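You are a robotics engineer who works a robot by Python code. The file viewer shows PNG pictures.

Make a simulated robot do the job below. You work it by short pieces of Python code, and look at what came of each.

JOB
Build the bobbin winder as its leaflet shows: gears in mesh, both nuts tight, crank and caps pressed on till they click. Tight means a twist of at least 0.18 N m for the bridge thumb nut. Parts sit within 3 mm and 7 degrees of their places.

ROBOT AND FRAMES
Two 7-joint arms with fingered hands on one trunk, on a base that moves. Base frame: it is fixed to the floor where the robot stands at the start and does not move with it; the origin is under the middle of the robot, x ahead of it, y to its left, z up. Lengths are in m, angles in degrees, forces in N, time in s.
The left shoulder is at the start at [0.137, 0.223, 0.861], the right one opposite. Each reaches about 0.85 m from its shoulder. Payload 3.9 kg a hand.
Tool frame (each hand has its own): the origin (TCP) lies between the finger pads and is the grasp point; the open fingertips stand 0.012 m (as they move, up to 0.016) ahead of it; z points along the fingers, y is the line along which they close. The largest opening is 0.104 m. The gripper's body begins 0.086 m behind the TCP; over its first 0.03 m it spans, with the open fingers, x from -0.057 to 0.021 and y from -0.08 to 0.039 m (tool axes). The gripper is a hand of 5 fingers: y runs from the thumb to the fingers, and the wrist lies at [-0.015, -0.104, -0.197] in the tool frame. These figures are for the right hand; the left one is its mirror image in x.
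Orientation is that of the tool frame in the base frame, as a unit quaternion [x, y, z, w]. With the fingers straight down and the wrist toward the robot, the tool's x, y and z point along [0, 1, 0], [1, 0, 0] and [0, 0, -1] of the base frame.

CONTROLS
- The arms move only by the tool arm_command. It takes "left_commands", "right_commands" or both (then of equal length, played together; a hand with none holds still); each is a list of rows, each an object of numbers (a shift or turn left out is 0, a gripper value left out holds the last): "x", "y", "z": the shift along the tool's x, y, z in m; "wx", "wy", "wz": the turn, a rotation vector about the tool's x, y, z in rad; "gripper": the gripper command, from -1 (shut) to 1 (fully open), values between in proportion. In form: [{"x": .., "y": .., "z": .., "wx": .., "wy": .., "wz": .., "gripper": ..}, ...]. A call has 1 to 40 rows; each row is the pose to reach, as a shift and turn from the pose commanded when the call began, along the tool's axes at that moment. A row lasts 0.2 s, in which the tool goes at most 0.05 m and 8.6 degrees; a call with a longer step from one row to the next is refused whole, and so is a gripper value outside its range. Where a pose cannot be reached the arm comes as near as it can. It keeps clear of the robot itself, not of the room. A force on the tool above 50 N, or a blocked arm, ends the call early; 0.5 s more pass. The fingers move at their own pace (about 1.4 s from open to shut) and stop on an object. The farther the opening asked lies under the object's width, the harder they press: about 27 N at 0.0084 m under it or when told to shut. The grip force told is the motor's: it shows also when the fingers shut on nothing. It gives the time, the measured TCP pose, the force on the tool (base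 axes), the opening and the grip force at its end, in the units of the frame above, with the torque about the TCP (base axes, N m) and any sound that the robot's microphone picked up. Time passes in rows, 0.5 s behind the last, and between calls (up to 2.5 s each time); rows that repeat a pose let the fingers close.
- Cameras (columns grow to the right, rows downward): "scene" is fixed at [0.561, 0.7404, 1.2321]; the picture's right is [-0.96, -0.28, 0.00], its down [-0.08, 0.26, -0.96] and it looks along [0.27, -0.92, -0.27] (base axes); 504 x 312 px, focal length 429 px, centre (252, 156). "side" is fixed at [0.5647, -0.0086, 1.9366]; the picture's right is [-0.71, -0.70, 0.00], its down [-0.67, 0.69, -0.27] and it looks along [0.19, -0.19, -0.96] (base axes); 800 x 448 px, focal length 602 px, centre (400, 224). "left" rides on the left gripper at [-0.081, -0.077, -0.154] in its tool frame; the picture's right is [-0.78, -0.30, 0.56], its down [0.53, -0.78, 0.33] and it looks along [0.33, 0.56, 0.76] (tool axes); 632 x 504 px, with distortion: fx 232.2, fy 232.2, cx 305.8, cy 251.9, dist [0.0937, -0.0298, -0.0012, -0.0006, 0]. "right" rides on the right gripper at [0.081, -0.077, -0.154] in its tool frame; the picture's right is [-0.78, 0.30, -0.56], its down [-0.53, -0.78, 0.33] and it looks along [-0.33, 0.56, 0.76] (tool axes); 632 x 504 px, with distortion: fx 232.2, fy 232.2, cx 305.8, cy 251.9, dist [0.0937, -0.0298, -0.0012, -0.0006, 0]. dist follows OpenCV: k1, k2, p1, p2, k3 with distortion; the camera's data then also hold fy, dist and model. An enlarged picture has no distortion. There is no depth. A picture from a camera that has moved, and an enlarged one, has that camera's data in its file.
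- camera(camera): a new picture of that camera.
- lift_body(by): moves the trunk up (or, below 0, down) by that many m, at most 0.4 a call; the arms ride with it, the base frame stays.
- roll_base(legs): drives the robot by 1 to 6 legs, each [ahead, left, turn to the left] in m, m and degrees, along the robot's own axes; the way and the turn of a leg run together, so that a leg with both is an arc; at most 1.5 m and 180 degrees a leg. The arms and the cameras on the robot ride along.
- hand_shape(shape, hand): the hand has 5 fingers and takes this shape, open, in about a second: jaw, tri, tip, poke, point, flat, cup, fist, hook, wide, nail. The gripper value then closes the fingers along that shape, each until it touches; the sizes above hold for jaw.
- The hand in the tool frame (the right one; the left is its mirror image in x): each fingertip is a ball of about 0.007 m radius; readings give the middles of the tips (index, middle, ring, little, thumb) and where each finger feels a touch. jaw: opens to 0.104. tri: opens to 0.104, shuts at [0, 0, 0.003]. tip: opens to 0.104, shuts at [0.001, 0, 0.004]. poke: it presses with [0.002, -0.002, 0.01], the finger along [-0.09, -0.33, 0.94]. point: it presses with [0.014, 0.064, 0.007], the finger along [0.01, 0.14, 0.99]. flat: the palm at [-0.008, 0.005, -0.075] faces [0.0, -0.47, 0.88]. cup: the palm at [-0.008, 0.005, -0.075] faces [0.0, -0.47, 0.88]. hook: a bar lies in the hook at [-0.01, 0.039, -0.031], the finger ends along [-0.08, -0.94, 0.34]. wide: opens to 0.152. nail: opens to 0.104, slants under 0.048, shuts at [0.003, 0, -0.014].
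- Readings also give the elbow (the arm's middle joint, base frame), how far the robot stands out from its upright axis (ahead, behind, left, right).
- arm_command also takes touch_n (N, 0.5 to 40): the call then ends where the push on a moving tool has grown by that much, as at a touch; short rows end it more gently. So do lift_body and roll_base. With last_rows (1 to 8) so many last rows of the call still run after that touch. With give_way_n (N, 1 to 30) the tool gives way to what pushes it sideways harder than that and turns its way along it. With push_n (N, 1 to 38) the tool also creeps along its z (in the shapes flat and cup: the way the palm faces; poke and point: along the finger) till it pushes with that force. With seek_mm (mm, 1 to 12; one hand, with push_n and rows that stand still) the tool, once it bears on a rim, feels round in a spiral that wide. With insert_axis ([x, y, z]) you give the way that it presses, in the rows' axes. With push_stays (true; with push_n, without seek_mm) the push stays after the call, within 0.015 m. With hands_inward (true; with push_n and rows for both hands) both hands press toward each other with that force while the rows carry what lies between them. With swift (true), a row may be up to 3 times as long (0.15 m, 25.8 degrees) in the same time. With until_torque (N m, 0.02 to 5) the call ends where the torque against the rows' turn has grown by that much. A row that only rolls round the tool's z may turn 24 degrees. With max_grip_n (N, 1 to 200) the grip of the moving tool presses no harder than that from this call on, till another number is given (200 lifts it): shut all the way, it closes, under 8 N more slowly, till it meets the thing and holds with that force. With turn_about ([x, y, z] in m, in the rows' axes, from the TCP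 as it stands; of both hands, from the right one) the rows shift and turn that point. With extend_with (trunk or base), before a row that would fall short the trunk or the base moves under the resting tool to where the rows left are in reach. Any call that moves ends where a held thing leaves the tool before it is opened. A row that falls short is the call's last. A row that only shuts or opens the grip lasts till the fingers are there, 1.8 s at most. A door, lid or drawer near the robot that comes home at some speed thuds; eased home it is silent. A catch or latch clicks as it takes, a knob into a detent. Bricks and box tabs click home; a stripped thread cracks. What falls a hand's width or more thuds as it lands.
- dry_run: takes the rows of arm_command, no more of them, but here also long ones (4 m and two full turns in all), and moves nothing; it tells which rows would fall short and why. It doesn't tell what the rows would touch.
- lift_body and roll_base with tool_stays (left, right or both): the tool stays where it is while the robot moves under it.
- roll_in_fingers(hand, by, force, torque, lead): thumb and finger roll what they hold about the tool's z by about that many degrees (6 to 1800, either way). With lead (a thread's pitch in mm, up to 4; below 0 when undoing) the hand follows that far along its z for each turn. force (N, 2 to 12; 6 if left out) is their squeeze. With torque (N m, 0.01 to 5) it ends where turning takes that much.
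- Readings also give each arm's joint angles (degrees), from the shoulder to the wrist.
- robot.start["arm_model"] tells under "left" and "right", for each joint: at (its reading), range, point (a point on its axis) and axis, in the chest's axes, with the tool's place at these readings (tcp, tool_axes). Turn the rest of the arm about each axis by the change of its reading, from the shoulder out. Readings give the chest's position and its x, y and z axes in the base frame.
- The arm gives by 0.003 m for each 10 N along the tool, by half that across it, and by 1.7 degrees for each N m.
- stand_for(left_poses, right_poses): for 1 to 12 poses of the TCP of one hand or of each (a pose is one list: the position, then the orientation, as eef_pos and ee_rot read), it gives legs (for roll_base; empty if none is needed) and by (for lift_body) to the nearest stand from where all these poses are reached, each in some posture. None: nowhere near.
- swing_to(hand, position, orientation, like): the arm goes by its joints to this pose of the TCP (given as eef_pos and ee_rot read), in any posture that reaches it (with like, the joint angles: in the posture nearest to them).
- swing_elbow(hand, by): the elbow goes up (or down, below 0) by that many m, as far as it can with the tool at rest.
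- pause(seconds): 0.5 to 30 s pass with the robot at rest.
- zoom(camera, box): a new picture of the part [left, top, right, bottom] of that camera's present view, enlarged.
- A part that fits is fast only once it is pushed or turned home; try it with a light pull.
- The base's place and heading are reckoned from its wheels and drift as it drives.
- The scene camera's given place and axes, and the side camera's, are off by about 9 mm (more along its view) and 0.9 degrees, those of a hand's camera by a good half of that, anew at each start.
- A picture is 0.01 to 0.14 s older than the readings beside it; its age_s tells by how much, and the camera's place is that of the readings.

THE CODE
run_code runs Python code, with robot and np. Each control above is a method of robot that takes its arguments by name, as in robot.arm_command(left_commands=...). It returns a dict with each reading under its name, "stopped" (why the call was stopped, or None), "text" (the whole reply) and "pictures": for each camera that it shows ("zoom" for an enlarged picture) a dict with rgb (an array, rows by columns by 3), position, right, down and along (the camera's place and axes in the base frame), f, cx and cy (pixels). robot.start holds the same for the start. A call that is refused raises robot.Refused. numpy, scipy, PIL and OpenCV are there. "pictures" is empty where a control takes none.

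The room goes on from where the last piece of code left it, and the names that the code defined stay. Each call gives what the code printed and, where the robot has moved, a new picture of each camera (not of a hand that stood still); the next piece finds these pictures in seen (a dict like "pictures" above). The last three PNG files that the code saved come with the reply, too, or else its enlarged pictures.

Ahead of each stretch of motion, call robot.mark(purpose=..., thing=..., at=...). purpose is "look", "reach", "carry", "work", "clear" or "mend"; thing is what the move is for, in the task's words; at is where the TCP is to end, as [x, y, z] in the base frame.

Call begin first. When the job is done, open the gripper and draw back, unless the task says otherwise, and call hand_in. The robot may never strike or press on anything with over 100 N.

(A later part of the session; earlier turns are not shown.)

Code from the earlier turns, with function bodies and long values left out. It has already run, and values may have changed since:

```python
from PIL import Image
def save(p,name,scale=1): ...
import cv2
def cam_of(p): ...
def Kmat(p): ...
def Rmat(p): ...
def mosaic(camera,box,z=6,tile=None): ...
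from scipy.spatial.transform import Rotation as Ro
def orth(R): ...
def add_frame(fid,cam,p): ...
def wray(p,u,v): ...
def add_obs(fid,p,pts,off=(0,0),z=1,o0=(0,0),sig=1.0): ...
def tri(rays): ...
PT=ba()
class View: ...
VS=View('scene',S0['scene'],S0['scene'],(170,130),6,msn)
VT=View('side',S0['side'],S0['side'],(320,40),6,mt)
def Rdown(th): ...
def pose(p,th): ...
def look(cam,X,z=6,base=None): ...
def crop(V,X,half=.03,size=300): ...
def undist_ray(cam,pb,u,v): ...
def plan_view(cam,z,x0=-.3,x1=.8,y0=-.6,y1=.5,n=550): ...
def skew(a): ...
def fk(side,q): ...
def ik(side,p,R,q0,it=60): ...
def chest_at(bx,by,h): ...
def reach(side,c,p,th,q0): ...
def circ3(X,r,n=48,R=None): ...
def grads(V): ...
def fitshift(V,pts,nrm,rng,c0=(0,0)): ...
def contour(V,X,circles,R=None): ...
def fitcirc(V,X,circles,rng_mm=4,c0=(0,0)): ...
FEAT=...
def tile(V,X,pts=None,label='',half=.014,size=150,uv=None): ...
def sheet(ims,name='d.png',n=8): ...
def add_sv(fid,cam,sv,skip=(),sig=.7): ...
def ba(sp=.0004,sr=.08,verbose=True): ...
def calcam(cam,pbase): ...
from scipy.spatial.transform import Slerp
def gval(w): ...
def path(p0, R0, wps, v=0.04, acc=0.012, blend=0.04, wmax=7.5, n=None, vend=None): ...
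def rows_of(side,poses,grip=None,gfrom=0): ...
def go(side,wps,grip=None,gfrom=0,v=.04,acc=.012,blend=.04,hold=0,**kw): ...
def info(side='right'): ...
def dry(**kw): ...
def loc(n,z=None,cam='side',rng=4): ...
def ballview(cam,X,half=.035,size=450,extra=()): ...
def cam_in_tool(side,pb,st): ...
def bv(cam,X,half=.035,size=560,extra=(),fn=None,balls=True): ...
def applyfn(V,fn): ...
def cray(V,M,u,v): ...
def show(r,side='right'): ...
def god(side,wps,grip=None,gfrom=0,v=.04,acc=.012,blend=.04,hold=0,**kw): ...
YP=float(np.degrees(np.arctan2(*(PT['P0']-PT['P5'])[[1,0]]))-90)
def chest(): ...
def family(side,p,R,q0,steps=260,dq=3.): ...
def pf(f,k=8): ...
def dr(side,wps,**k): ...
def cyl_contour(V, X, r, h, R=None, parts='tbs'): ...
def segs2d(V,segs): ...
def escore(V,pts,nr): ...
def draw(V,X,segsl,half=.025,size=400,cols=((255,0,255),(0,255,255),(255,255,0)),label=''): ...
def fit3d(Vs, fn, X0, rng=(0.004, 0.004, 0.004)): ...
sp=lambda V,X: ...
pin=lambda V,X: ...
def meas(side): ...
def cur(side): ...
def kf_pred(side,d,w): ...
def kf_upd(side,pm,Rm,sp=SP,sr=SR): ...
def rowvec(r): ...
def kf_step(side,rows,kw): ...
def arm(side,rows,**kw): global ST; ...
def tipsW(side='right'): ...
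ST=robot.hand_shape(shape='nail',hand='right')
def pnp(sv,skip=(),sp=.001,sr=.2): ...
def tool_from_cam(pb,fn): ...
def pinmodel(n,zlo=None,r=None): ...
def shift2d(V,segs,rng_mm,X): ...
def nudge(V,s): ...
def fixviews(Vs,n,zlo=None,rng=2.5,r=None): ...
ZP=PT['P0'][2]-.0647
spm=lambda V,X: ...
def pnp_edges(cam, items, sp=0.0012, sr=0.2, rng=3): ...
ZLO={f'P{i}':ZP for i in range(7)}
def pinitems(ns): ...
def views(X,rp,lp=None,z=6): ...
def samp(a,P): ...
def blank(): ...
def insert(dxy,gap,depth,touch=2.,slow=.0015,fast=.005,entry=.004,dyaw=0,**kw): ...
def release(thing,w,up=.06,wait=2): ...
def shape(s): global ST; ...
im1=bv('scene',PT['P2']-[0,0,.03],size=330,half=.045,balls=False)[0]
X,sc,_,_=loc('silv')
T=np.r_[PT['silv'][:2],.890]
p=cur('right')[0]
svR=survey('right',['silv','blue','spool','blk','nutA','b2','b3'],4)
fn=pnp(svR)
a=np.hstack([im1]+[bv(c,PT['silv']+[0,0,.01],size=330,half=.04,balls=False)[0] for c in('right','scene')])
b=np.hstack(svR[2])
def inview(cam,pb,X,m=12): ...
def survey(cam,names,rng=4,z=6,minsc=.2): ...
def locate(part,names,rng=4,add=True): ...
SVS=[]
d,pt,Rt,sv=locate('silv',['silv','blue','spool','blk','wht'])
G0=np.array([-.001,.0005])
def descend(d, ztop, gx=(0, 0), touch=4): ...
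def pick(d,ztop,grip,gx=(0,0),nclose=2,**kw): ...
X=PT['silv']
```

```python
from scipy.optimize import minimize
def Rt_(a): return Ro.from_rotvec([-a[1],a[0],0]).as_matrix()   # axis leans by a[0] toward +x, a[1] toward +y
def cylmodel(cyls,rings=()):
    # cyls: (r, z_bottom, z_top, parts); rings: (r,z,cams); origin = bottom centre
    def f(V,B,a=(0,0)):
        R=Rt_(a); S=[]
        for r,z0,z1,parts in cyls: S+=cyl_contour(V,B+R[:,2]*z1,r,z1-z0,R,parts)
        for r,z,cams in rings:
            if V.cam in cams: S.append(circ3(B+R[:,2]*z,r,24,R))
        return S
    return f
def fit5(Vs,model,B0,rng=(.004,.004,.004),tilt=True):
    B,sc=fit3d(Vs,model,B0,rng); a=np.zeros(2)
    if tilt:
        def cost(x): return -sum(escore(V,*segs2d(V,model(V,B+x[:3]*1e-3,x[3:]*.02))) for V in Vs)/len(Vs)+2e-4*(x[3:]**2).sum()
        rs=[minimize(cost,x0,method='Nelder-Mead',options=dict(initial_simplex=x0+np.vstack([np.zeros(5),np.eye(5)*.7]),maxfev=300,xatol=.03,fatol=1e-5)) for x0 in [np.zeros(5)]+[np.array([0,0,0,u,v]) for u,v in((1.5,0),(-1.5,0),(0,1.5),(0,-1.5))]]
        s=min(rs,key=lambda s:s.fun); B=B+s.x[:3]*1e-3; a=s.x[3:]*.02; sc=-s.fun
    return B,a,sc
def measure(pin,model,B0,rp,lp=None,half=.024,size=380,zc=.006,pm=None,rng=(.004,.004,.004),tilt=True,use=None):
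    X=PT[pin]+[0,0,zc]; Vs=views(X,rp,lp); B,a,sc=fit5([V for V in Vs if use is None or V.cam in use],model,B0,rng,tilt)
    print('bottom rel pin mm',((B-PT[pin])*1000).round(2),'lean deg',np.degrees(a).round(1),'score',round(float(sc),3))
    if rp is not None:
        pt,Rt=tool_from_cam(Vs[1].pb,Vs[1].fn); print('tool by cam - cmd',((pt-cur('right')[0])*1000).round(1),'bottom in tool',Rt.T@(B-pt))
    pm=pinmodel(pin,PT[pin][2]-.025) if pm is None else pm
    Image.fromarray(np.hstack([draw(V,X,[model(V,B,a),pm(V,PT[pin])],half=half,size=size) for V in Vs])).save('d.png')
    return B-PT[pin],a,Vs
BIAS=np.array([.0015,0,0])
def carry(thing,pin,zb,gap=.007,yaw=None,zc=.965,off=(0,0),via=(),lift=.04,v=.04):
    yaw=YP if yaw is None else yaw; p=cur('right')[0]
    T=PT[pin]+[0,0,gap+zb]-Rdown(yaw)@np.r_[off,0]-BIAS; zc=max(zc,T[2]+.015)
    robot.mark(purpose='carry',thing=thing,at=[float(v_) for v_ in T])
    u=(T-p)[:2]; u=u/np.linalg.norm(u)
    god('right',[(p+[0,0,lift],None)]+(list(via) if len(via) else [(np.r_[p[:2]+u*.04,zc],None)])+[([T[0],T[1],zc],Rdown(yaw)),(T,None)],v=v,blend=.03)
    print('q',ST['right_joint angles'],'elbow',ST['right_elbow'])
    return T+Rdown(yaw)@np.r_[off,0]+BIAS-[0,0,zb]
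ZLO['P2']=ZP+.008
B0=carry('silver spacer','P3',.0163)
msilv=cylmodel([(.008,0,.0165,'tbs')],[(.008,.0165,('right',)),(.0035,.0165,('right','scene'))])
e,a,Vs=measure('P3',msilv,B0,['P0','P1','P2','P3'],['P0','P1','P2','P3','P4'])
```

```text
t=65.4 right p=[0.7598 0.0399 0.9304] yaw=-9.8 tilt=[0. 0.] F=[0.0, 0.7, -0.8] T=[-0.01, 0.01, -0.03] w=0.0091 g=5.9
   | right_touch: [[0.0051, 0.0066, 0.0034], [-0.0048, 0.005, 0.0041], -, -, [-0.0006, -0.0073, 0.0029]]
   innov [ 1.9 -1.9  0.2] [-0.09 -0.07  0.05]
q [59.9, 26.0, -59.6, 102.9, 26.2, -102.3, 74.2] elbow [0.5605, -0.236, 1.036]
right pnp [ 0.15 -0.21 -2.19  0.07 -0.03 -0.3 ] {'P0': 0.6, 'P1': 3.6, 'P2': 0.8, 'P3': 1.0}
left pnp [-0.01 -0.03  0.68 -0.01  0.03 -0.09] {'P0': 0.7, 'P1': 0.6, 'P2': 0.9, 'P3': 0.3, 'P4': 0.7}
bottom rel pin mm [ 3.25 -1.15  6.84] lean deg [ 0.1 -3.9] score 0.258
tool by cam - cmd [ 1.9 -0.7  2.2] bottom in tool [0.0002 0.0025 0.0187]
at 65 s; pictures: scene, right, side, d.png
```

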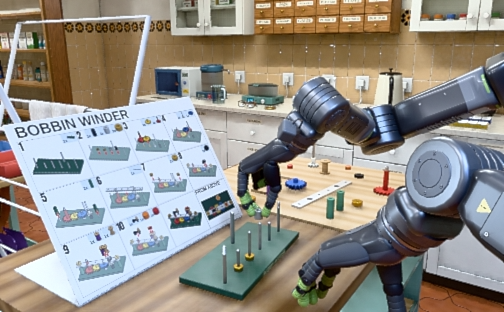

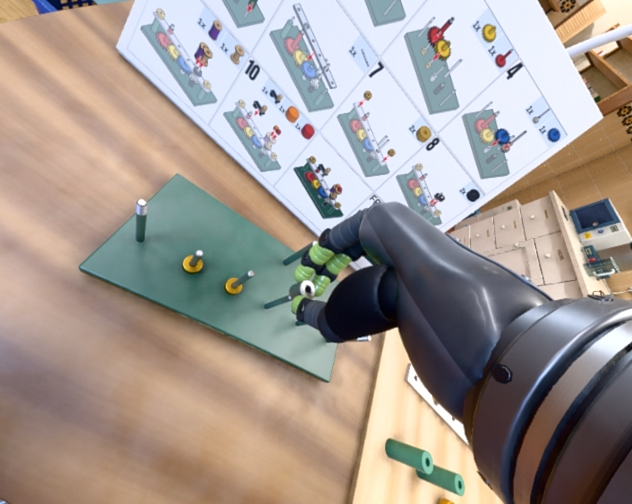

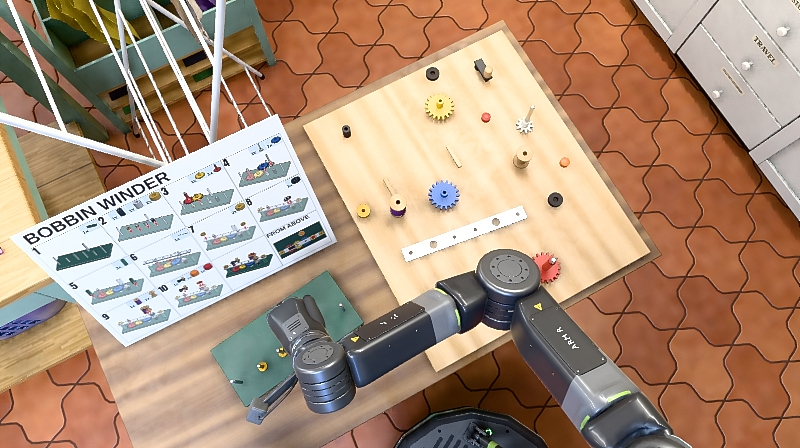

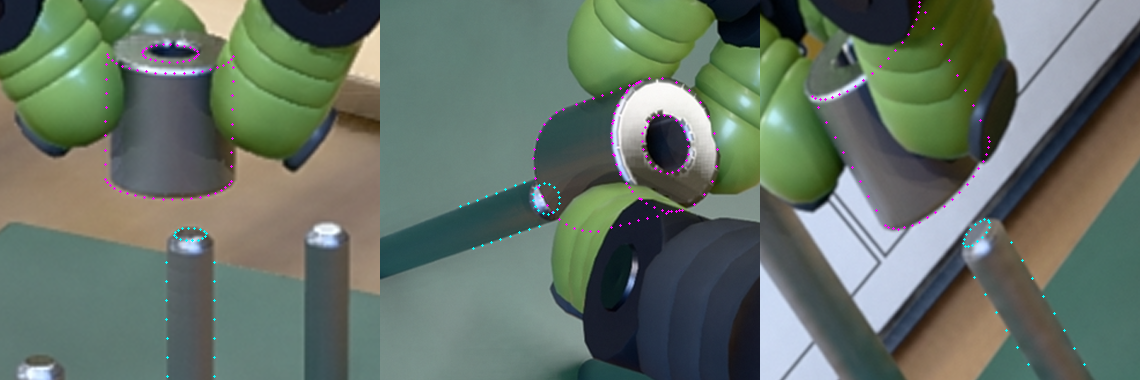

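```python
def insert(pin,e,depth,a=(0,0),touch=2.5,slow=.0015,fast=.005,entry=.004,dyaw=0,**kw):
    p,R=cur('right'); gap=e[2]; B=PT[pin]+e-BIAS; Q=Ro.from_euler('z',dyaw,degrees=True).as_matrix()@Rt_(np.array(a)).T; R2=Q@R
    q=B-np.r_[e[:2],0]+Q@(p-B); pre=max(0,gap-.0025); Rh=Slerp([0,1],Ro.from_matrix([R,R2]))(.6).as_matrix()
    ps=[(p+(q-p)*.6-[0,0,pre*.25],Rh),(q-[0,0,pre*.65],R2),(q-[0,0,pre],R2)]; z=pre
    while z<gap+depth-1e-6:
        z=min(gap+depth,z+(slow if z<gap+entry else fast)); ps.append((q-[0,0,z],R2))
    r=arm('right',rows_of('right',ps),touch_n=touch,**kw); dz=q[2]-cur('right')[0][2]-gap; print('   depth on pin mm',round(dz*1000,1)); return dz
def peek(X,cams=('scene','right'),half=.03,size=330):
    ims=[crop(look(c,X,6 if half<.04 or c in('scene','side') else 4),X,half,size)[0] for c in cams]; Image.fromarray(np.hstack(ims)).save('d.png')
robot.mark(purpose='carry',thing='silver spacer',at=[float(PT['P3'][0]),float(PT['P3'][1]),.895])
dz=insert('P3',e,.028,a*.7,touch=3)
peek(PT['P3']-[0,0,.012])
```

```text
t=67.6 right p=[0.7565 0.042  0.924 ] yaw=-9.8 tilt=[ 0.09 -2.71] F=[-0.3, -0.6, 1.0] T=[-0.01, 0.0, -0.02] w=0.0092 g=5.7
   | right_touch: [[0.0051, 0.007, 0.003], [-0.0056, 0.0041, 0.0027], -, -, [-0.0004, -0.0072, 0.0032]]
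   | stopped in row 8 (right hand): the force on the tool changed by as much as was asked; the commanded pose now lies on the row's line, as far along as the tool got
   innov [ 0.1  1.4 -0.1] [-0.07  0.   -0.02]
   depth on pin mm -0.5
at 68 s; pictures: scene, right, side, d.png
```

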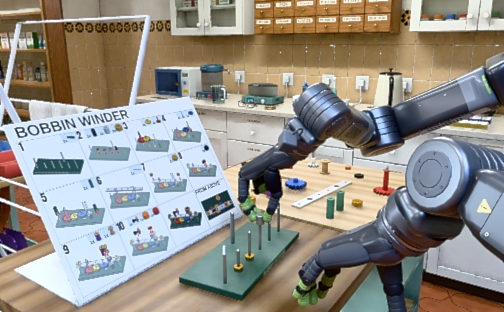

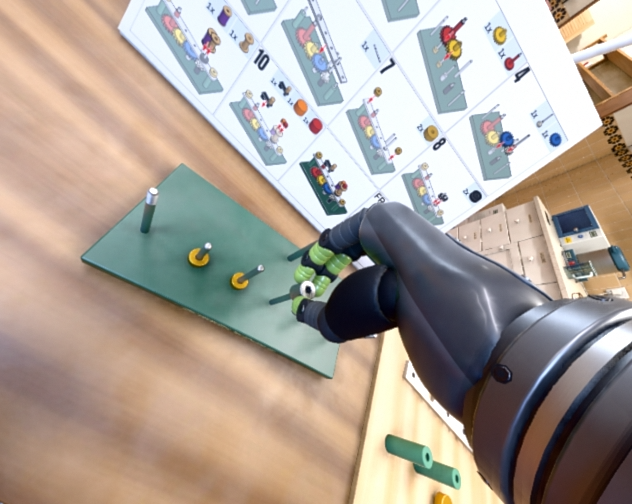

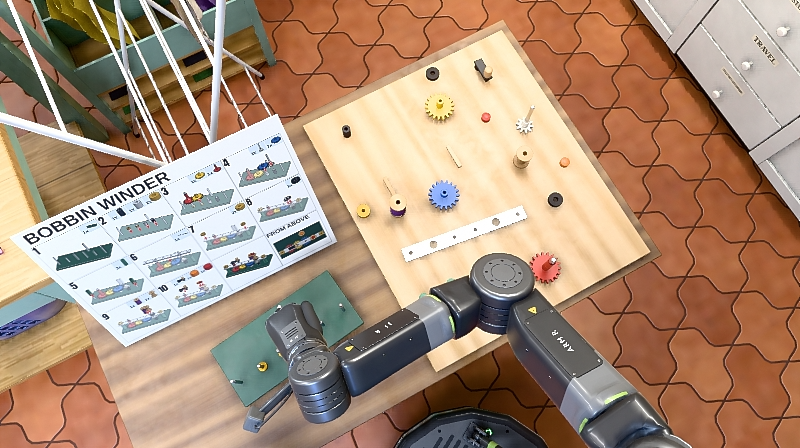

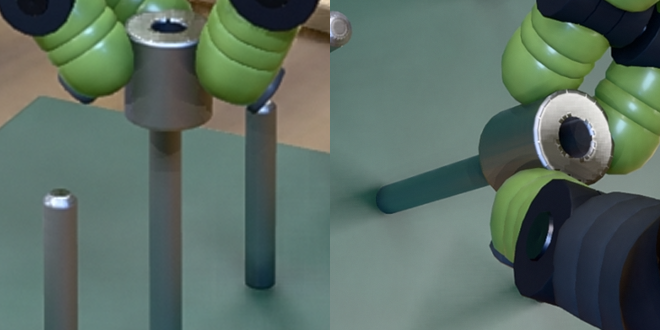

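```python
e,a,Vs=measure('P3',msilv,PT['P3']+[0,0,0],['P0','P1','P2','P3'],['P0','P1','P2','P3','P4'],zc=.002,half=.018)
```

```text
right pnp [-0.16  0.25 -0.5  -0.02 -0.04  0.16] {'P0': 0.6, 'P1': 1.0, 'P2': 5.4, 'P3': 8.1}
left pnp [-0.05  0.01  0.86 -0.    0.   -0.04] {'P0': 0.4, 'P1': 6.8, 'P2': 0.9, 'P3': 1.2, 'P4': 0.9}
bottom rel pin mm [-1.51  3.24 -0.14] lean deg [-0.8  0.4] score 0.254
tool by cam - cmd [ 0.9  2.1 -0.1] bottom in tool [0.0004 0.0019 0.0169]
at 68 s; pictures: d.png
```

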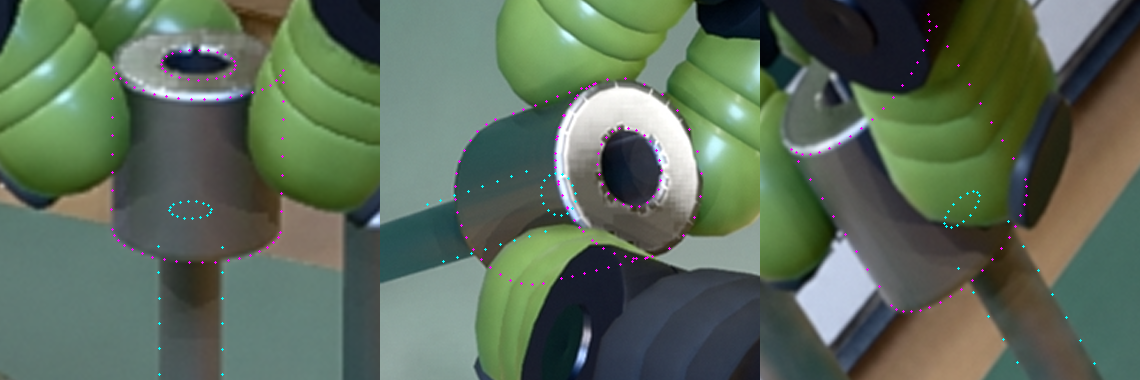

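```python
def shiftdown(dxy,depth,touch=3,slow=.0015,fast=.005,entry=.005,up=0.,**kw):
    p,R=cur('right'); q=p+np.r_[dxy,0]; ps=[((p+q)/2+[0,0,up],R),(q+[0,0,up],R),(q+[0,0,up*.5],R)]; z=0
    while z<depth-1e-6:
        z=min(depth,z+(slow if z<entry else fast)); ps.append((q-[0,0,z],R))
    r=arm('right',rows_of('right',ps),touch_n=touch,**kw); dz=q[2]-cur('right')[0][2]; print('   went down mm',round(dz*1000,1)); return dz
dz=shiftdown(-e[:2],.026,up=.0005)
peek(PT['P3']-[0,0,.012])
```

```text
t=70.1 right p=[0.758  0.0387 0.8974] yaw=-9.8 tilt=[ 0.09 -2.72] F=[0.8, -0.2, 1.0] T=[-0.05, -0.03, -0.01] w=0.009 g=6.5
   | right_touch: [[0.005, 0.0073, 0.0046], [-0.0048, 0.0055, 0.0031], -, -, [0.0, -0.0072, 0.0029]]
   innov [-0.4 -0.7 -1.3] [-0.15 -0.07  0.  ]
   went down mm 26.6
at 70 s; pictures: scene, right, side, d.png
```

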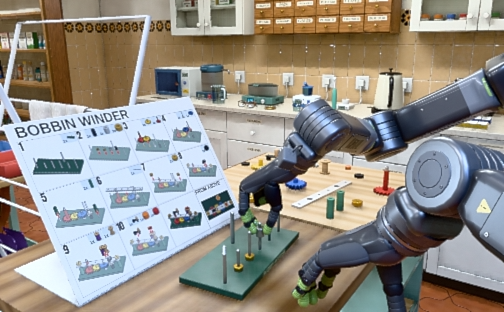

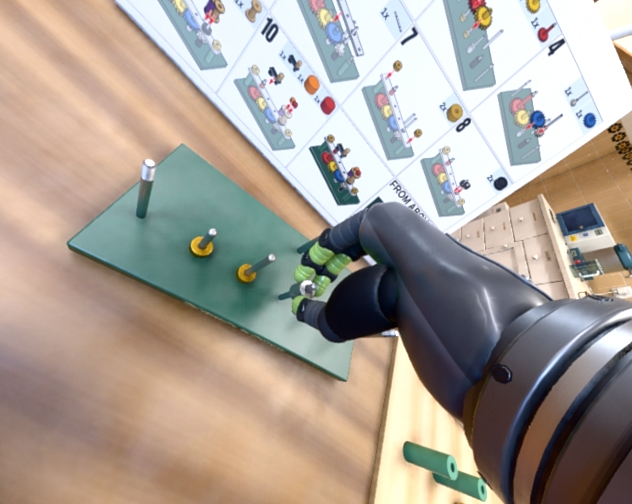

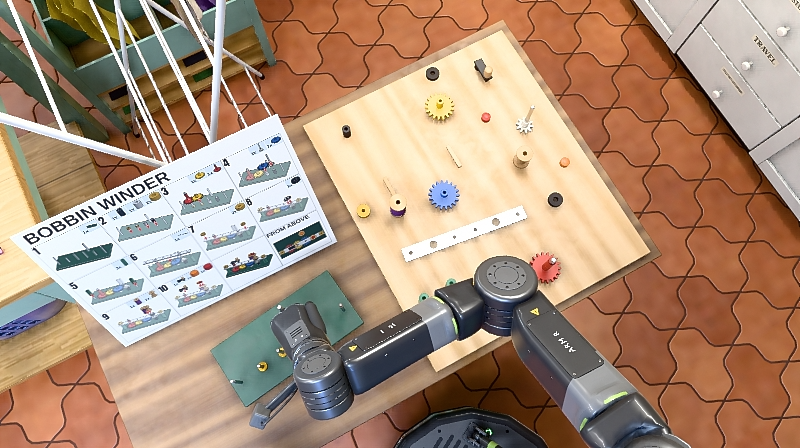

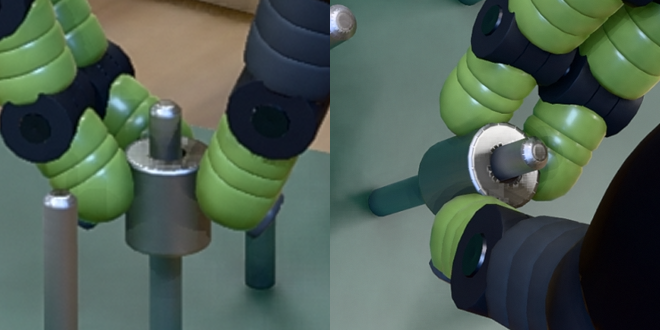

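```python
release('silver spacer',.022,.065)
im1=crop(look('scene',PT['P3']-[0,0,.03]),PT['P3']-[0,0,.03],.045,330)[0]
X,sc,_,_=loc('blk'); print(X,sc,PT['blk'])
def Rlean(th,lx): return Rdown(th)@Ro.from_euler('x',-lx,degrees=True).as_matrix()   # lx>0: fingers point ahead, wrist toward the robot
Rb=Rlean(1,5); print('wrist',Rb@np.array([-.015,-.104,-.197]))
T=PT['blk']-Rb[:,2]*.024
robot.mark(purpose='reach',thing='black spacer',at=[float(PT['blk'][0]),float(PT['blk'][1]),.872])
p=cur('right')[0]
god('right',[([.82,-.25,.965],Rlean(-3,3)),(T-Rb[:,2]*.03,Rb),(T,None)],grip=.032,v=.045,blend=.08); info()
d,pt,Rt,sv=locate('blk',['blk','spool','nutA','blue','yel','washA'])
a_=np.hstack([im1]+[crop(look(c,PT['blk']),PT['blk']+[0,0,.005],.04,330)[0] for c in('right','side')]); Image.fromarray(a_).save('d.png')
```

```text
t=72.8 right p=[0.7575 0.0417 0.9617] yaw=-9.8 tilt=[ 0.11 -2.72] F=[0.2, 0.0, -0.4] T=[0.0, 0.0, 0.03] w=0.0225 g=0.0
   innov [-2.9 -0.2 -1.7] [-0.05  0.01  0.  ]
[ 0.9905 -0.2904  0.8754] 0.44913572327416684 [ 0.9905 -0.2904  0.8754]
wrist [-0.1205 -0.0171  0.1872]
t=76.8 right p=[ 0.9894 -0.2896  0.8988] yaw=1.2 tilt=[4.95 0.12] F=[0.4, 0.7, 0.6] T=[-0.01, 0.0, -0.04] w=0.0316 g=0.1
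   innov [ 1.6  1.8 -1.3] [-0.05  0.3   0.05]
tips [[0.0091, 0.0233, 0.0043], [-0.0092, 0.0225, 0.0035], [-0.0252, -0.0068, -0.0553], [-0.036, -0.0075, -0.0619], [-0.0003, -0.0237, 0.0038]] 
q [68.3, 36.6, -43.8, 34.3, 54.5, -49.1, -1.2] elbow [0.5625, -0.2917, 1.0953] chest [0.2038, 0.0576, 1.1883]
pnp [-0.03  0.19  0.35  0.   -0.07  0.12] {'blk': 0.2, 'washA': 0.2}
tool by cam [ 0.9912 -0.2884  0.8972] [4.88 0.18] minus cmd mm [ 1.8  1.2 -1.5] | part in tool [-0.002  -0.0026  0.0217]
at 77 s; pictures: scene, right, side, d.png
```

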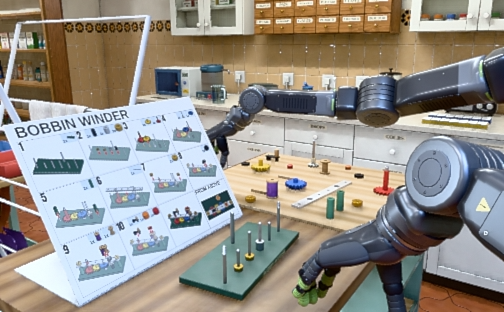

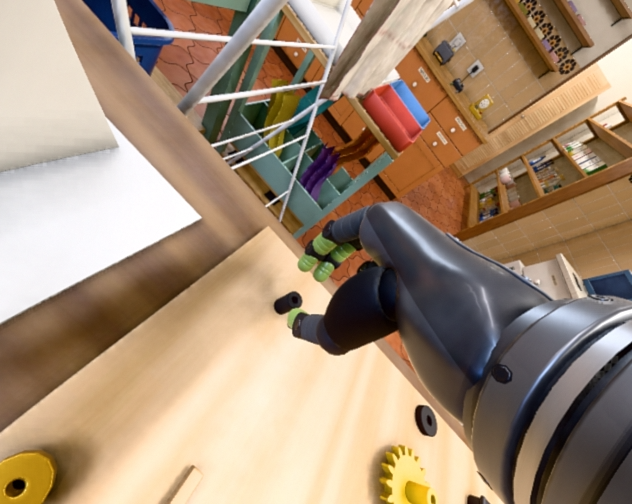

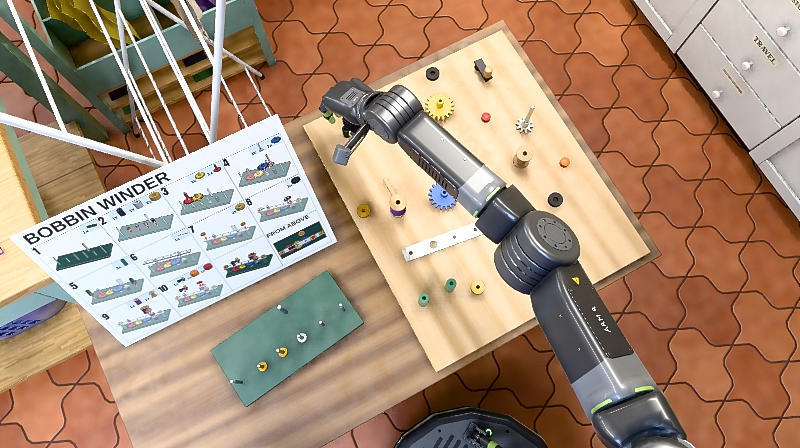

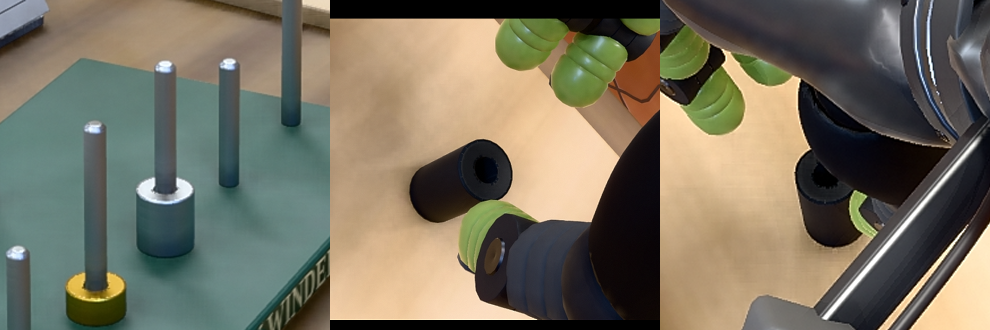

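```python
pick(d,-.006,6,gx=(0,.0009),nclose=3)
im0=crop(look('right',PT['blk']),PT['blk']-[0,0,.008],.025,380)[0]
ZLO['P3']=ZP+.017
p,R=cur('right'); zb=.0222
Rp=Rlean(YP,3); T=PT['P4']+[0,0,.007+zb]-BIAS+[-.0005,.001,0]
robot.mark(purpose='carry',thing='black spacer',at=[float(PT['P4'][0]),float(PT['P4'][1]),.878])
god('right',[(p+[-.002,0,.04],None),([.93,-.29,.97],None),([.80,-.2,.975],Rlean(-5,4)),([T[0],T[1],.97],Rp),(T,None)],blend=.04); info()
mblk=cylmodel([(.008,0,.028,'tbs')],[(.008,.028,('right',)),(.0035,.028,('right','scene'))])
e,a,Vs=measure('P4',mblk,PT['P4']+[0,0,.007],['P0','P1','P2','P3','P4'],['P0','P1','P2','P3','P4'],zc=.012,half=.028)
```

```text
t=80.1 right p=[ 0.9874 -0.2909  0.8708] yaw=1.1 tilt=[4.93 0.1 ] F=[-0.6, 0.5, -0.5] T=[0.01, 0.02, -0.02] w=0.0063 g=4.5
   | right_mean force: [-0.07, 0.01, 0.23]
   | right_touch: [[0.0045, 0.0052, 0.0041], [-0.0049, 0.004, 0.0042], -, -, [0.0002, -0.0082, 0.0028]]
   innov [-0.9 -0.9  0.1] [-0.06  0.26 -0.11]
tips [[0.0098, 0.0084, 0.0034], [-0.0089, 0.0072, 0.0055], [-0.025, -0.0072, -0.0598], [-0.0359, -0.0077, -0.0662], [0.0002, -0.0146, 0.0025]]
t=84.8 right p=[ 0.7517 -0.0002  0.9206] yaw=-9.8 tilt=[ 2.96 -0.49] F=[-0.2, -0.1, 0.0] T=[0.02, -0.03, -0.03] w=0.0065 g=5.7
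   | right_touch: [[0.0061, 0.0044, 0.0037], [-0.0056, 0.0038, 0.0043], -, -, [0.0002, -0.0079, 0.0022]]
   innov [-1.   0.9  1.8] [ 0.16 -0.19 -0.12]
tips [[0.0098, 0.0084, 0.0034], [-0.0089, 0.0083, 0.0037], [-0.025, -0.0038, -0.0647], [-0.0375, -0.0054, -0.07], [-0.0002, -0.013, 0.0029]] 
q [56.2, 32.8, -59.3, 110.0, 23.9, -100.4, 75.2] elbow [0.5441, -0.2734, 1.03] chest [0.2033, 0.0572, 1.1866]
right pnp [-0.1  -0.76  0.33  0.03 -0.02 -0.14] {'P0': 0.9, 'P1': 1.3, 'P2': 1.6, 'P3': 3.4, 'P4': 12.8}
left pnp [-0.02 -0.16  0.17  0.11  0.03 -0.04] {'P0': 0.7, 'P1': 6.4, 'P2': 0.6, 'P3': 0.2, 'P4': 0.5}
bottom rel pin mm [-0.31  3.5   7.71] lean deg [-1.2 -0.1] score 0.268
tool by cam - cmd [1.  2.3 1.9] bottom in tool [ 0.0003 -0.0005  0.0238]
at 85 s; pictures: scene, right, side, d.png
```

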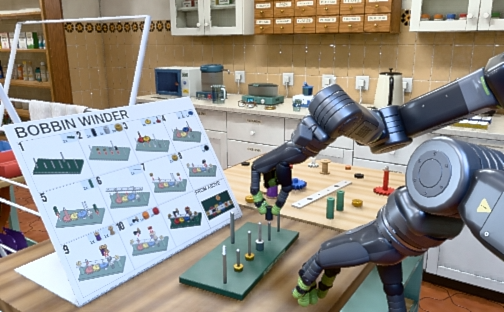

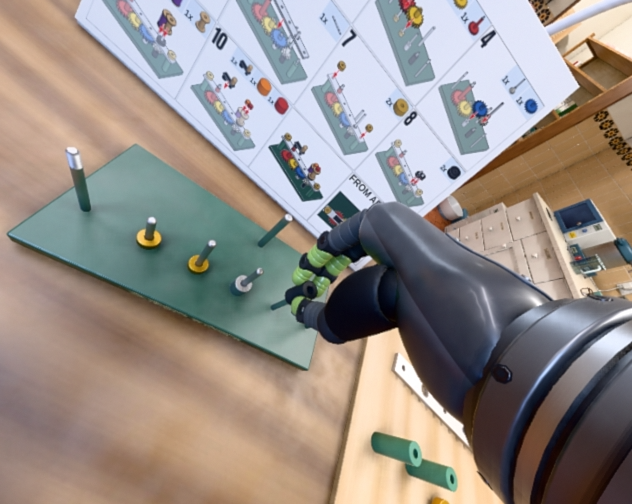

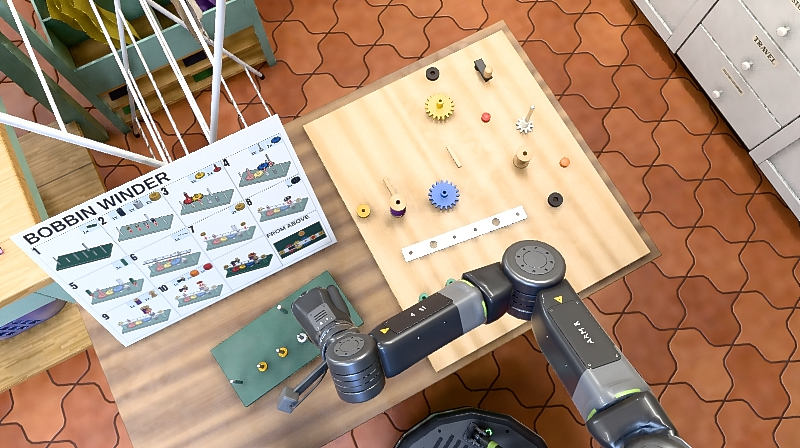

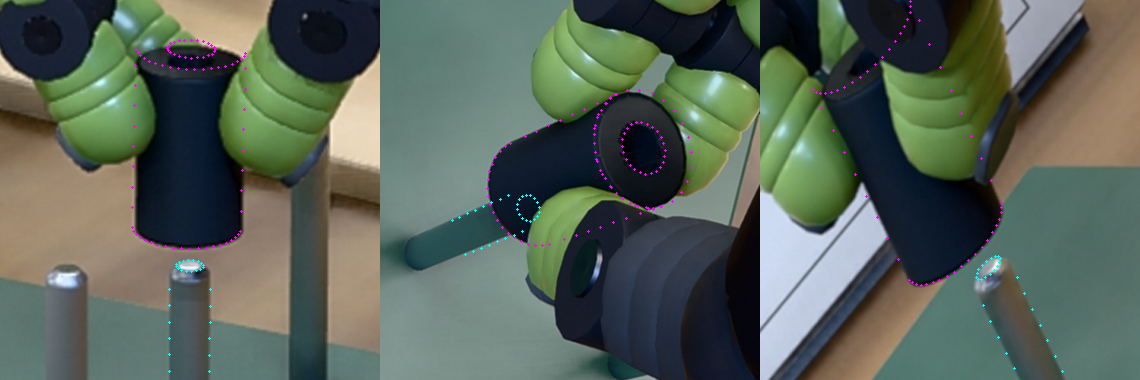

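```python
def approach(pin,e,gap=.002,a=(0,0),dyaw=0):
    p,R=cur('right'); B=PT[pin]+e-BIAS; Q=Ro.from_euler('z',dyaw,degrees=True).as_matrix()@Rt_(np.array(a)).T; R2=Q@R
    q=B-np.r_[e[:2],0]+Q@(p-B); dz=e[2]-gap; Rh=Slerp([0,1],Ro.from_matrix([R,R2]))(.7).as_matrix()
    arm('right',rows_of('right',[(p+(q-p)*.7-[0,0,dz*.25],Rh),(q-[0,0,dz*.65],R2),(q-[0,0,dz],R2)]))
    return PT[pin]+[0,0,gap]
def down(e,depth,touch=3,slow=.0015,fast=.005,entry=.004,k=1.,**kw):
    p,R=cur('right'); q=p-np.r_[e[:2],0]*k; ps=[]; z=0
    if np.linalg.norm(e[:2])>.0008: ps.append((q,R))
    while z<e[2]+depth-1e-6:
        z=min(e[2]+depth,z+(slow if z<e[2]+entry else fast)); ps.append((q-[0,0,z],R))
    r=arm('right',rows_of('right',ps),touch_n=touch,**kw); dz=q[2]-cur('right')[0][2]-e[2]; print('   depth on pin mm',round(dz*1000,1)); return dz
mblk=cylmodel([(.008,0,.027,'tbs')],[(.008,.027,('right',)),(.0035,.027,('right','scene'))])
B0=approach('P4',e)
e,a,Vs=measure('P4',mblk,B0,['P0','P1','P2','P3'],['P0','P2','P3','P4'],zc=.008,half=.024,rng=(.003,.003,.003))
if np.linalg.norm(e[:2])<.0015:
    dz=down(e,.034); peek(PT['P4']-[0,0,.015])
```

```text
t=85.9 right p=[ 0.7519 -0.0036  0.9148] yaw=-9.8 tilt=[ 2.98 -0.49] F=[0.2, 0.1, -0.5] T=[-0.02, -0.01, 0.05] w=0.0065 g=6.0
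   | right_touch: [[0.006, 0.0047, 0.0039], [-0.0064, 0.0042, 0.0051], -, -, [0.0004, -0.0076, 0.0026]]
   innov [-1.   0.2 -0.9] [ 0.14 -0.19 -0.11]
right pnp [ 0.95 -0.46 -0.51  0.01  0.02 -0.05] {'P0': 0.6, 'P1': 1.1, 'P2': 0.6, 'P3': 4.5}
left pnp [ 0.33 -0.56  0.19  0.06  0.02 -0.12] {'P0': 0.2, 'P2': 0.8, 'P3': 0.9, 'P4': 8.7}
bottom rel pin mm [ 0.45 -0.86  0.79] lean deg [-1.3 -0.2] score 0.269
tool by cam - cmd [1.5 1.2 0.6] bottom in tool [ 0.0004 -0.0004  0.0235]
t=88.7 right p=[ 0.7514 -0.0027  0.8799] yaw=-9.8 tilt=[ 2.99 -0.48] F=[-0.3, 1.4, 1.1] T=[0.01, 0.0, 0.02] w=0.0045 g=4.5
   | right_touch: [[0.0053, 0.0046, 0.0039], [-0.0059, 0.0031, 0.0046], -, -, [-0.0005, -0.0079, 0.0044]]
   innov [-0.2  0.7 -0.7] [ 0.14 -0.17 -0.1 ]
   depth on pin mm 34.1
at 89 s; pictures: scene, right, side, d.png
```

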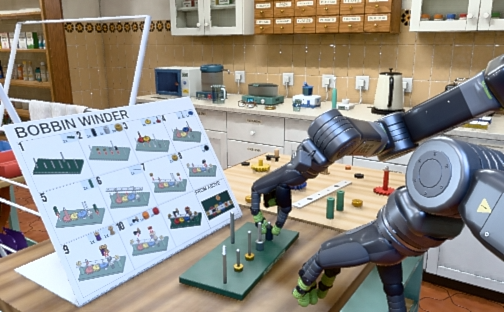

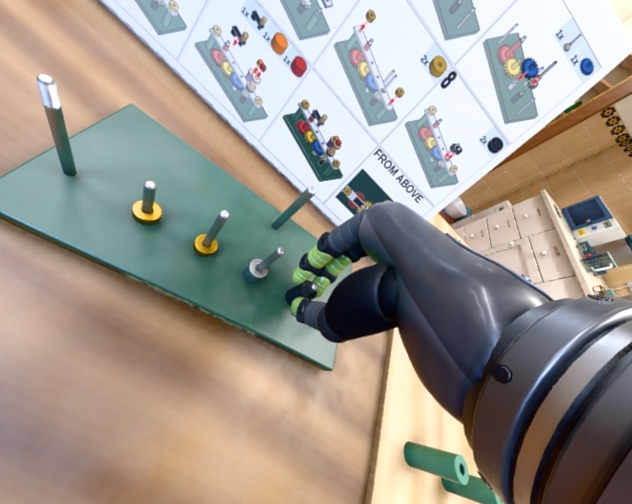

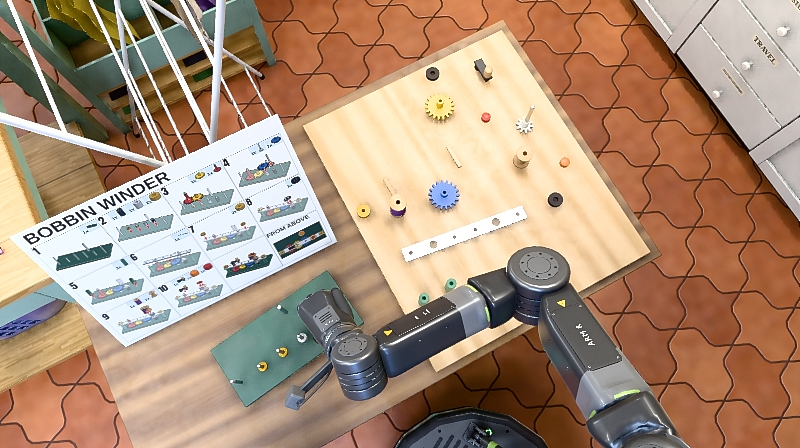

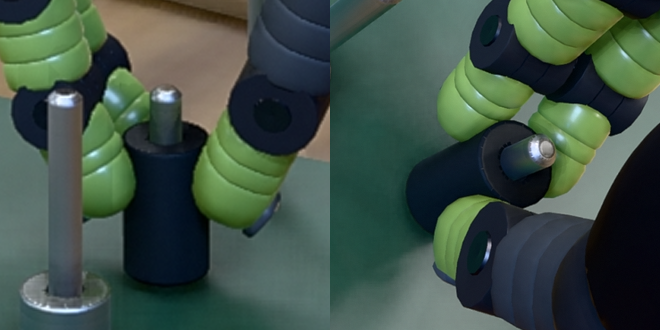

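```python
release('black spacer',.024,.07)
im1=crop(look('scene',PT['P3']-[0,0,.03]),PT['P3']-[0,0,.03],.06,330)[0]
X,sc,_,_=loc('red'); print(X,sc,PT['red'])
T=np.r_[PT['red'][:2],.935]
robot.mark(purpose='reach',thing='red gear',at=[float(T[0]),float(T[1]),.876])
god('right',[([.67,-.27,.955],Rdown(-8)),([T[0],T[1],.955],Rdown(-5)),(T,None)],grip=.032,v=.045,blend=.1); info()
d,pt,Rt,sv=locate('red',['red','nutB','slA','slB','b0','b1','b2','b3','washB'])
a_=np.hstack([im1]+[crop(look(c,PT['red']),PT['red']+[0,0,.0],.04,330)[0] for c in('right','side')]); Image.fromarray(a_).save('d.png')
```

```text
t=91.3 right p=[ 0.7478 -0.0023  0.9497] yaw=-9.8 tilt=[ 3.   -0.47] F=[0.6, -0.4, 0.1] T=[-0.01, 0.0, 0.03] w=0.0253 g=0.0
   innov [ 0.5 -1.4 -0.3] [ 0.13 -0.15 -0.09]
[ 0.5407 -0.3597  0.9168] 0.22071821673927097 [ 0.5387 -0.3608  0.9168]
t=95.2 right p=[ 0.5383 -0.3605  0.9351] yaw=-5.1 tilt=[-0.   -0.01] F=[-0.7, 0.5, -0.7] T=[0.02, -0.04, 0.01] w=0.0319 g=0.0
   innov [-1.7  1.2  0.3] [-0.   -0.    0.06]
tips [[0.0078, 0.0226, 0.0048], [-0.0079, 0.0235, 0.0039], [-0.0253, -0.0062, -0.0558], [-0.0361, -0.0072, -0.0617], [-0.0001, -0.0244, 0.0028]] 
q [42.5, 127.6, -78.2, 138.0, 40.1, -24.0, 69.8] elbow [0.2124, -0.4423, 1.3304] chest [0.2009, 0.0557, 1.1884]
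pnp [ 0.49  0.23 -1.16  0.02 -0.12 -0.06] {'red': 0.6, 'nutB': 0.3, 'slA': 0.4, 'slB': 0.3, 'b0': 0.1, 'b1': 0.1, 'b2': 0.3, 'b3': 0.4}
tool by cam [ 0.5381 -0.359   0.9362] [0.   0.08] minus cmd mm [-0.2  1.5  1.1] | part in tool [-0.0018  0.0008  0.0194]
at 95 s; pictures: scene, right, side, d.png
```

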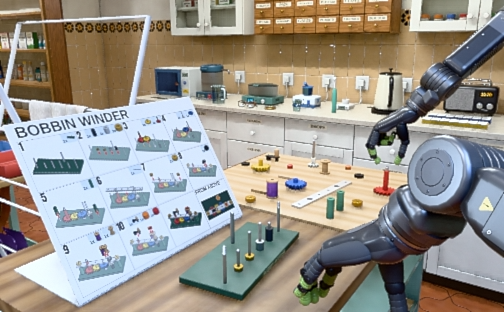

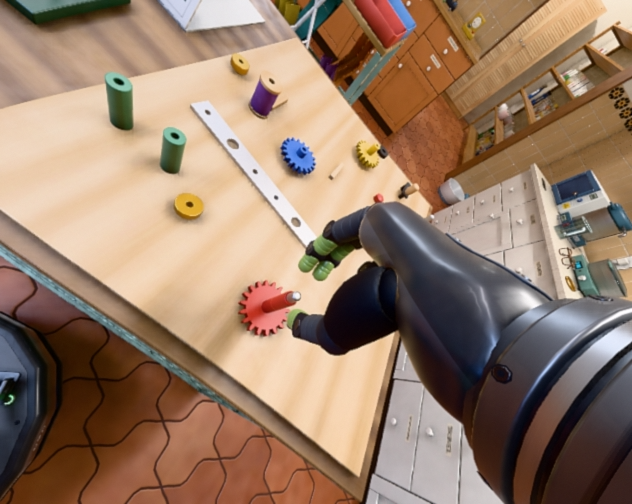

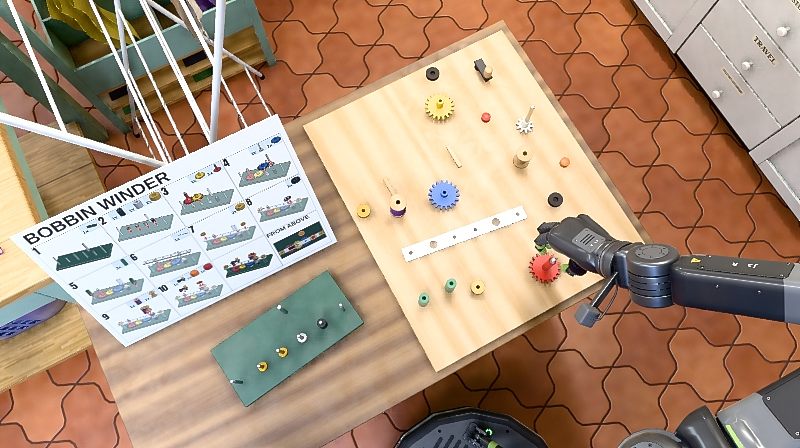

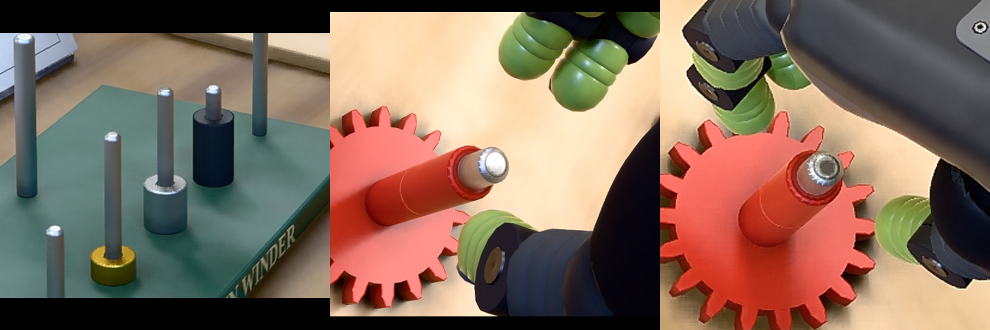

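```python
ZT=PT['brA'][2]-.0078; print('tray',ZT,{n:round(PT[n][2]-ZT,4) for n in('red','yel','blue','wht','slA','nutA','spool','bob','washA','b0','rcap')})
def gear_segs(C,N,ph,R=None,full=True):
    R=np.eye(3) if R is None else R; rp=.0015*N; prof=[(rp-.0032,.0020),(rp-.001,.0020),(rp+.001,.0015),(rp+.0028,.0008)]; S=[]
    for k in range(N):
        t=ph+2*np.pi*k/N; u=np.array([np.cos(t),np.sin(t),0]); v=np.array([-u[1],u[0],0])
        for sg in(1,-1): S.append(C+np.array([r*u+sg*w*v for r,w in prof])@R.T)
        S.append(C+np.array([(rp+.003)*u+w*v for w in(-.0003,.0003)])@R.T)
        t2=t+np.pi/N; u=np.array([np.cos(t2),np.sin(t2),0]); v=np.array([-u[1],u[0],0]); S.append(C+np.array([(rp-.0037)*u+w*v for w in(-.0005,.0005)])@R.T)
    return S
def rect(V,C,half=.036,size=300):
    a=np.linspace(half,-half,size); ys,xs=np.meshgrid(a,a); P=V.proj(np.stack([C[0]+xs,C[1]+ys,np.full_like(xs,C[2])],-1)); return cv2.remap(V.img,P[...,0].astype(np.float32),P[...,1].astype(np.float32),cv2.INTER_CUBIC)
def rdraw(im,C,segs,half=.036,col=(255,0,255)):
    n=im.shape[0]
    for S in segs:
        for P in S: cv2.circle(im,(int(round((half-(P[1]-C[1]))/(2*half)*(n-1))),int(round((half-(P[0]-C[0]))/(2*half)*(n-1)))),0,col,-1)
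    return im
def fitphase(Vs,C,N,R=None,keep=None):
    phs=np.linspace(0,2*np.pi/N,61)[:-1]; sc=np.array([sum(escore(V,*segs2d(V,[S for S in gear_segs(C,N,ph,R) if keep is None or keep(S[0])])) for V in Vs)/len(Vs) for ph in phs]); return phs[sc.argmax()],sc.max(),np.median(sc)
GZ=dict(red=.008,yel=.0175,blue=.0175,wht=.008); GN=dict(red=18,yel=18,blue=18,wht=10); PH={}; ims=[]
for n in GZ:
    best=max(((*fitphase([VT,VS],np.r_[PT[n][:2],ZT+z],GN[n]),z) for z in GZ[n]+np.arange(-.002,.0021,.0005)),key=lambda t:t[1]); print(n,np.degrees(best[0]),best[1:]); PH[n]=best[0]; GZ[n]=best[3]
    C=np.r_[PT[n][:2],ZT+GZ[n]]; ims.append(rdraw(rect(VT,C),C,gear_segs(C,GN[n],PH[n])))
row2=[]
for n in('yel','blue'):
    C=np.r_[PT[n][:2],ZT]; V=look('scene',C) ; 
    row2.append(draw(VS,C+[0,0,.01],[gear_segs(C+[0,0,GZ[n]],18,PH[n]),[S for S in gear_segs(C,10,PH[n]) if (S[0]-C)@(VS.o-C)>0]],half=.033,size=600)[150:450])
Image.fromarray(np.vstack([np.hstack(ims),np.hstack(row2)])).save('d.png')
```

```text
tray 0.8470012305281802 {'red': np.float64(0.0698), 'yel': np.float64(0.0371), 'blue': np.float64(0.0284), 'wht': np.float64(0.083), 'slA': np.float64(0.0461), 'nutA': np.float64(0.0129), 'spool': np.float64(0.0461), 'bob': np.float64(0.0382), 'washA': np.float64(0.0081), 'b0': np.float64(0.0061), 'rcap': np.float64(0.0119)}
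red 1.6666666666666667 (np.float64(0.2732419445278947), np.float64(0.18671303428398725), np.float64(0.008))
yel 9.666666666666668 (np.float64(0.2960653045245532), np.float64(0.18126473725069303), np.float64(0.017))
blue 2.333333333333333 (np.float64(0.32876143375476624), np.float64(0.19390188973239905), np.float64(0.017))
wht 33.599999999999994 (np.float64(0.2585047257897434), np.float64(0.17643547444320293), np.float64(0.0075))
at 95 s; pictures: d.png
```

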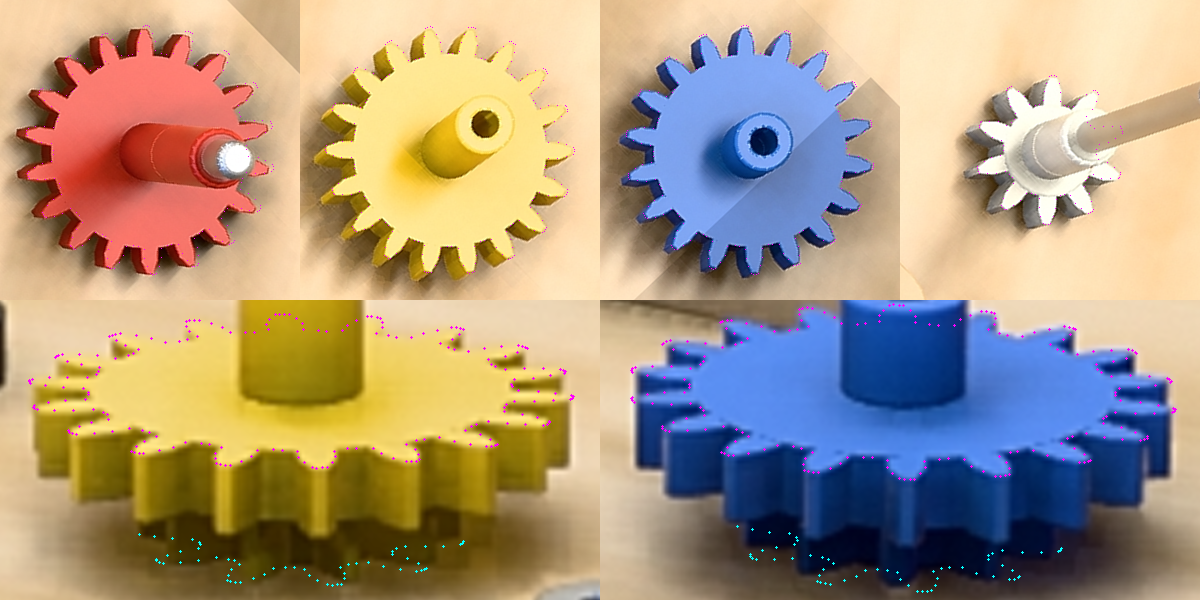

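```python
pick(d,-.039,8,nclose=3)
ZLO['P4']=ZP+.027
zb=.0698-.039
p=cur('right')[0]
B0=carry('red gear','P1',zb,gap=.008,zc=.975,via=[([.60,-.33,.975],Rdown(-10)),([.70,-.18,.975],None)],lift=.06)
def gearmodel(n,ph):
    N=GN[n]
    def f(V,B,a=(0,0)):
        R=Rt_(a); ax=R[:,2]; S=gear_segs(B+ax*GZ[n],N,ph,R)
        if n=='red': S+=cyl_contour(V,B+ax*.0605,.0065,.0525,R,'tsb')+cyl_contour(V,B+ax*.069,.004,.008,R,'s')+[circ3(B+ax*.0698,.003,16,R)]
        if n in('yel','blue'):
            h=dict(yel=.0371,blue=.0284)[n]; S+=cyl_contour(V,B+ax*h,.007,h-.017,R,'tksb')+[circ3(B+ax*h,.0035,20,R)]
        if n=='wht': S+=cyl_contour(V,B+ax*.0275,.007,.0195,R,'ts')+cyl_contour(V,B+ax*.082,.004,.054,R,'s')+[circ3(B+ax*.083,.003,16,R)]
        return S
    return f
GZ.update(red=.008,yel=.017,blue=.017,wht=.008)
def measure_gear(n,pin,B0,ph,rp,lp,half=.042,size=440,rng=(.004,.004,.004),zc=.015):
    X=PT[pin]+[0,0,zc]; Vs=views(X,rp,lp,z=3.5); B=B0; a=np.zeros(2); N=GN[n]
    best=max(((*fit3d(Vs[:2],gearmodel(n,q),B0,rng),q) for q in ph+np.radians([-3,0,3])*18/N),key=lambda t:t[1]); B,ph=best[0],best[2]
    for it in range(2):
        q,sc,_=fitphase(Vs[:2],B+Rt_(a)[:,2]*GZ[n],N,Rt_(a)); pit=2*np.pi/N; ph=ph+(q-ph+pit/2)%pit-pit/2
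        B,a,sc=fit5(Vs,gearmodel(n,ph),B,(.001,.001,.001))
    print('bottom rel pin mm',((B-PT[pin])*1000).round(2),'lean deg',np.degrees(a).round(1),'phase',round(np.degrees(ph),1),'score',round(float(sc),3))
    pt,Rt=tool_from_cam(Vs[1].pb,Vs[1].fn); print('tool by cam - cmd',((pt-cur('right')[0])*1000).round(1),'bottom in tool',Rt.T@(B-pt))
    Image.fromarray(np.hstack([draw(V,X,[gearmodel(n,ph)(V,B,a),pinmodel(pin,PT[pin][2]-.02)(V,PT[pin])],half=half,size=size) for V in Vs])).save('d.png')
    return B-PT[pin],a,ph,Vs
e,a,ph,Vs=measure_gear('red','P1',B0,PH['red']+np.radians(YP+5.1),['P0','P1','P5'],['P0','P1','P2','P3'])
```

```text
t=99.9 right p=[ 0.539  -0.3616  0.8769] yaw=-5.0 tilt=[-0.01 -0.02] F=[0.2, -0.5, 0.2] T=[0.01, 0.03, -0.02] w=0.0057 g=8.0
   | right_mean force: [-0.05, -0.17, 0.1]
   | right_touch: [[0.005, 0.0076, 0.0034], [-0.0051, 0.0037, 0.0042], -, -, [-0.0002, -0.0052, 0.0029]]
   innov [ 2.1 -1.2  0.7] [ 0.01 -0.    0.11]
tips [[0.0092, 0.01, 0.0035], [-0.0084, 0.0078, 0.0042], [-0.0241, -0.0073, -0.0634], [-0.0359, -0.0068, -0.0686], [0.0, -0.0114, 0.0031]]
t=105.0 right p=[0.7739 0.123  0.9298] yaw=-9.8 tilt=[ 0.01 -0.01] F=[-0.6, -0.7, -1.2] T=[0.02, -0.02, 0.0] w=0.0054 g=8.1
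   | right_touch: [[0.0055, 0.0061, 0.0037], [-0.0053, 0.0038, 0.0037], -, -, [0.0003, -0.0053, 0.0029]]
   innov [ 1.3  0.5 -0.6] [-0.1  -0.24 -0.04]
q [65.2, 12.5, -64.6, 88.0, 24.4, -100.4, 76.7] elbow [0.5794, -0.1549, 1.0497]
right pnp [ 1.06 -0.69 -0.32  0.04  0.11 -0.15] {'P0': 0.3, 'P1': 21.5, 'P5': 0.7}
left pnp [-0.51 -0.79  0.75  0.02 -0.05 -0.11] {'P0': 0.5, 'P1': 20.0, 'P2': 0.8, 'P3': 0.7}
bottom rel pin mm [2.54 2.45 7.62] lean deg [ 1.7 -1.1] phase 0.3 score 0.241
tool by cam - cmd [ 1.7  2.2 -0.4] bottom in tool [0.0007 0.002  0.0307]
at 105 s; pictures: scene, right, side, d.png
```

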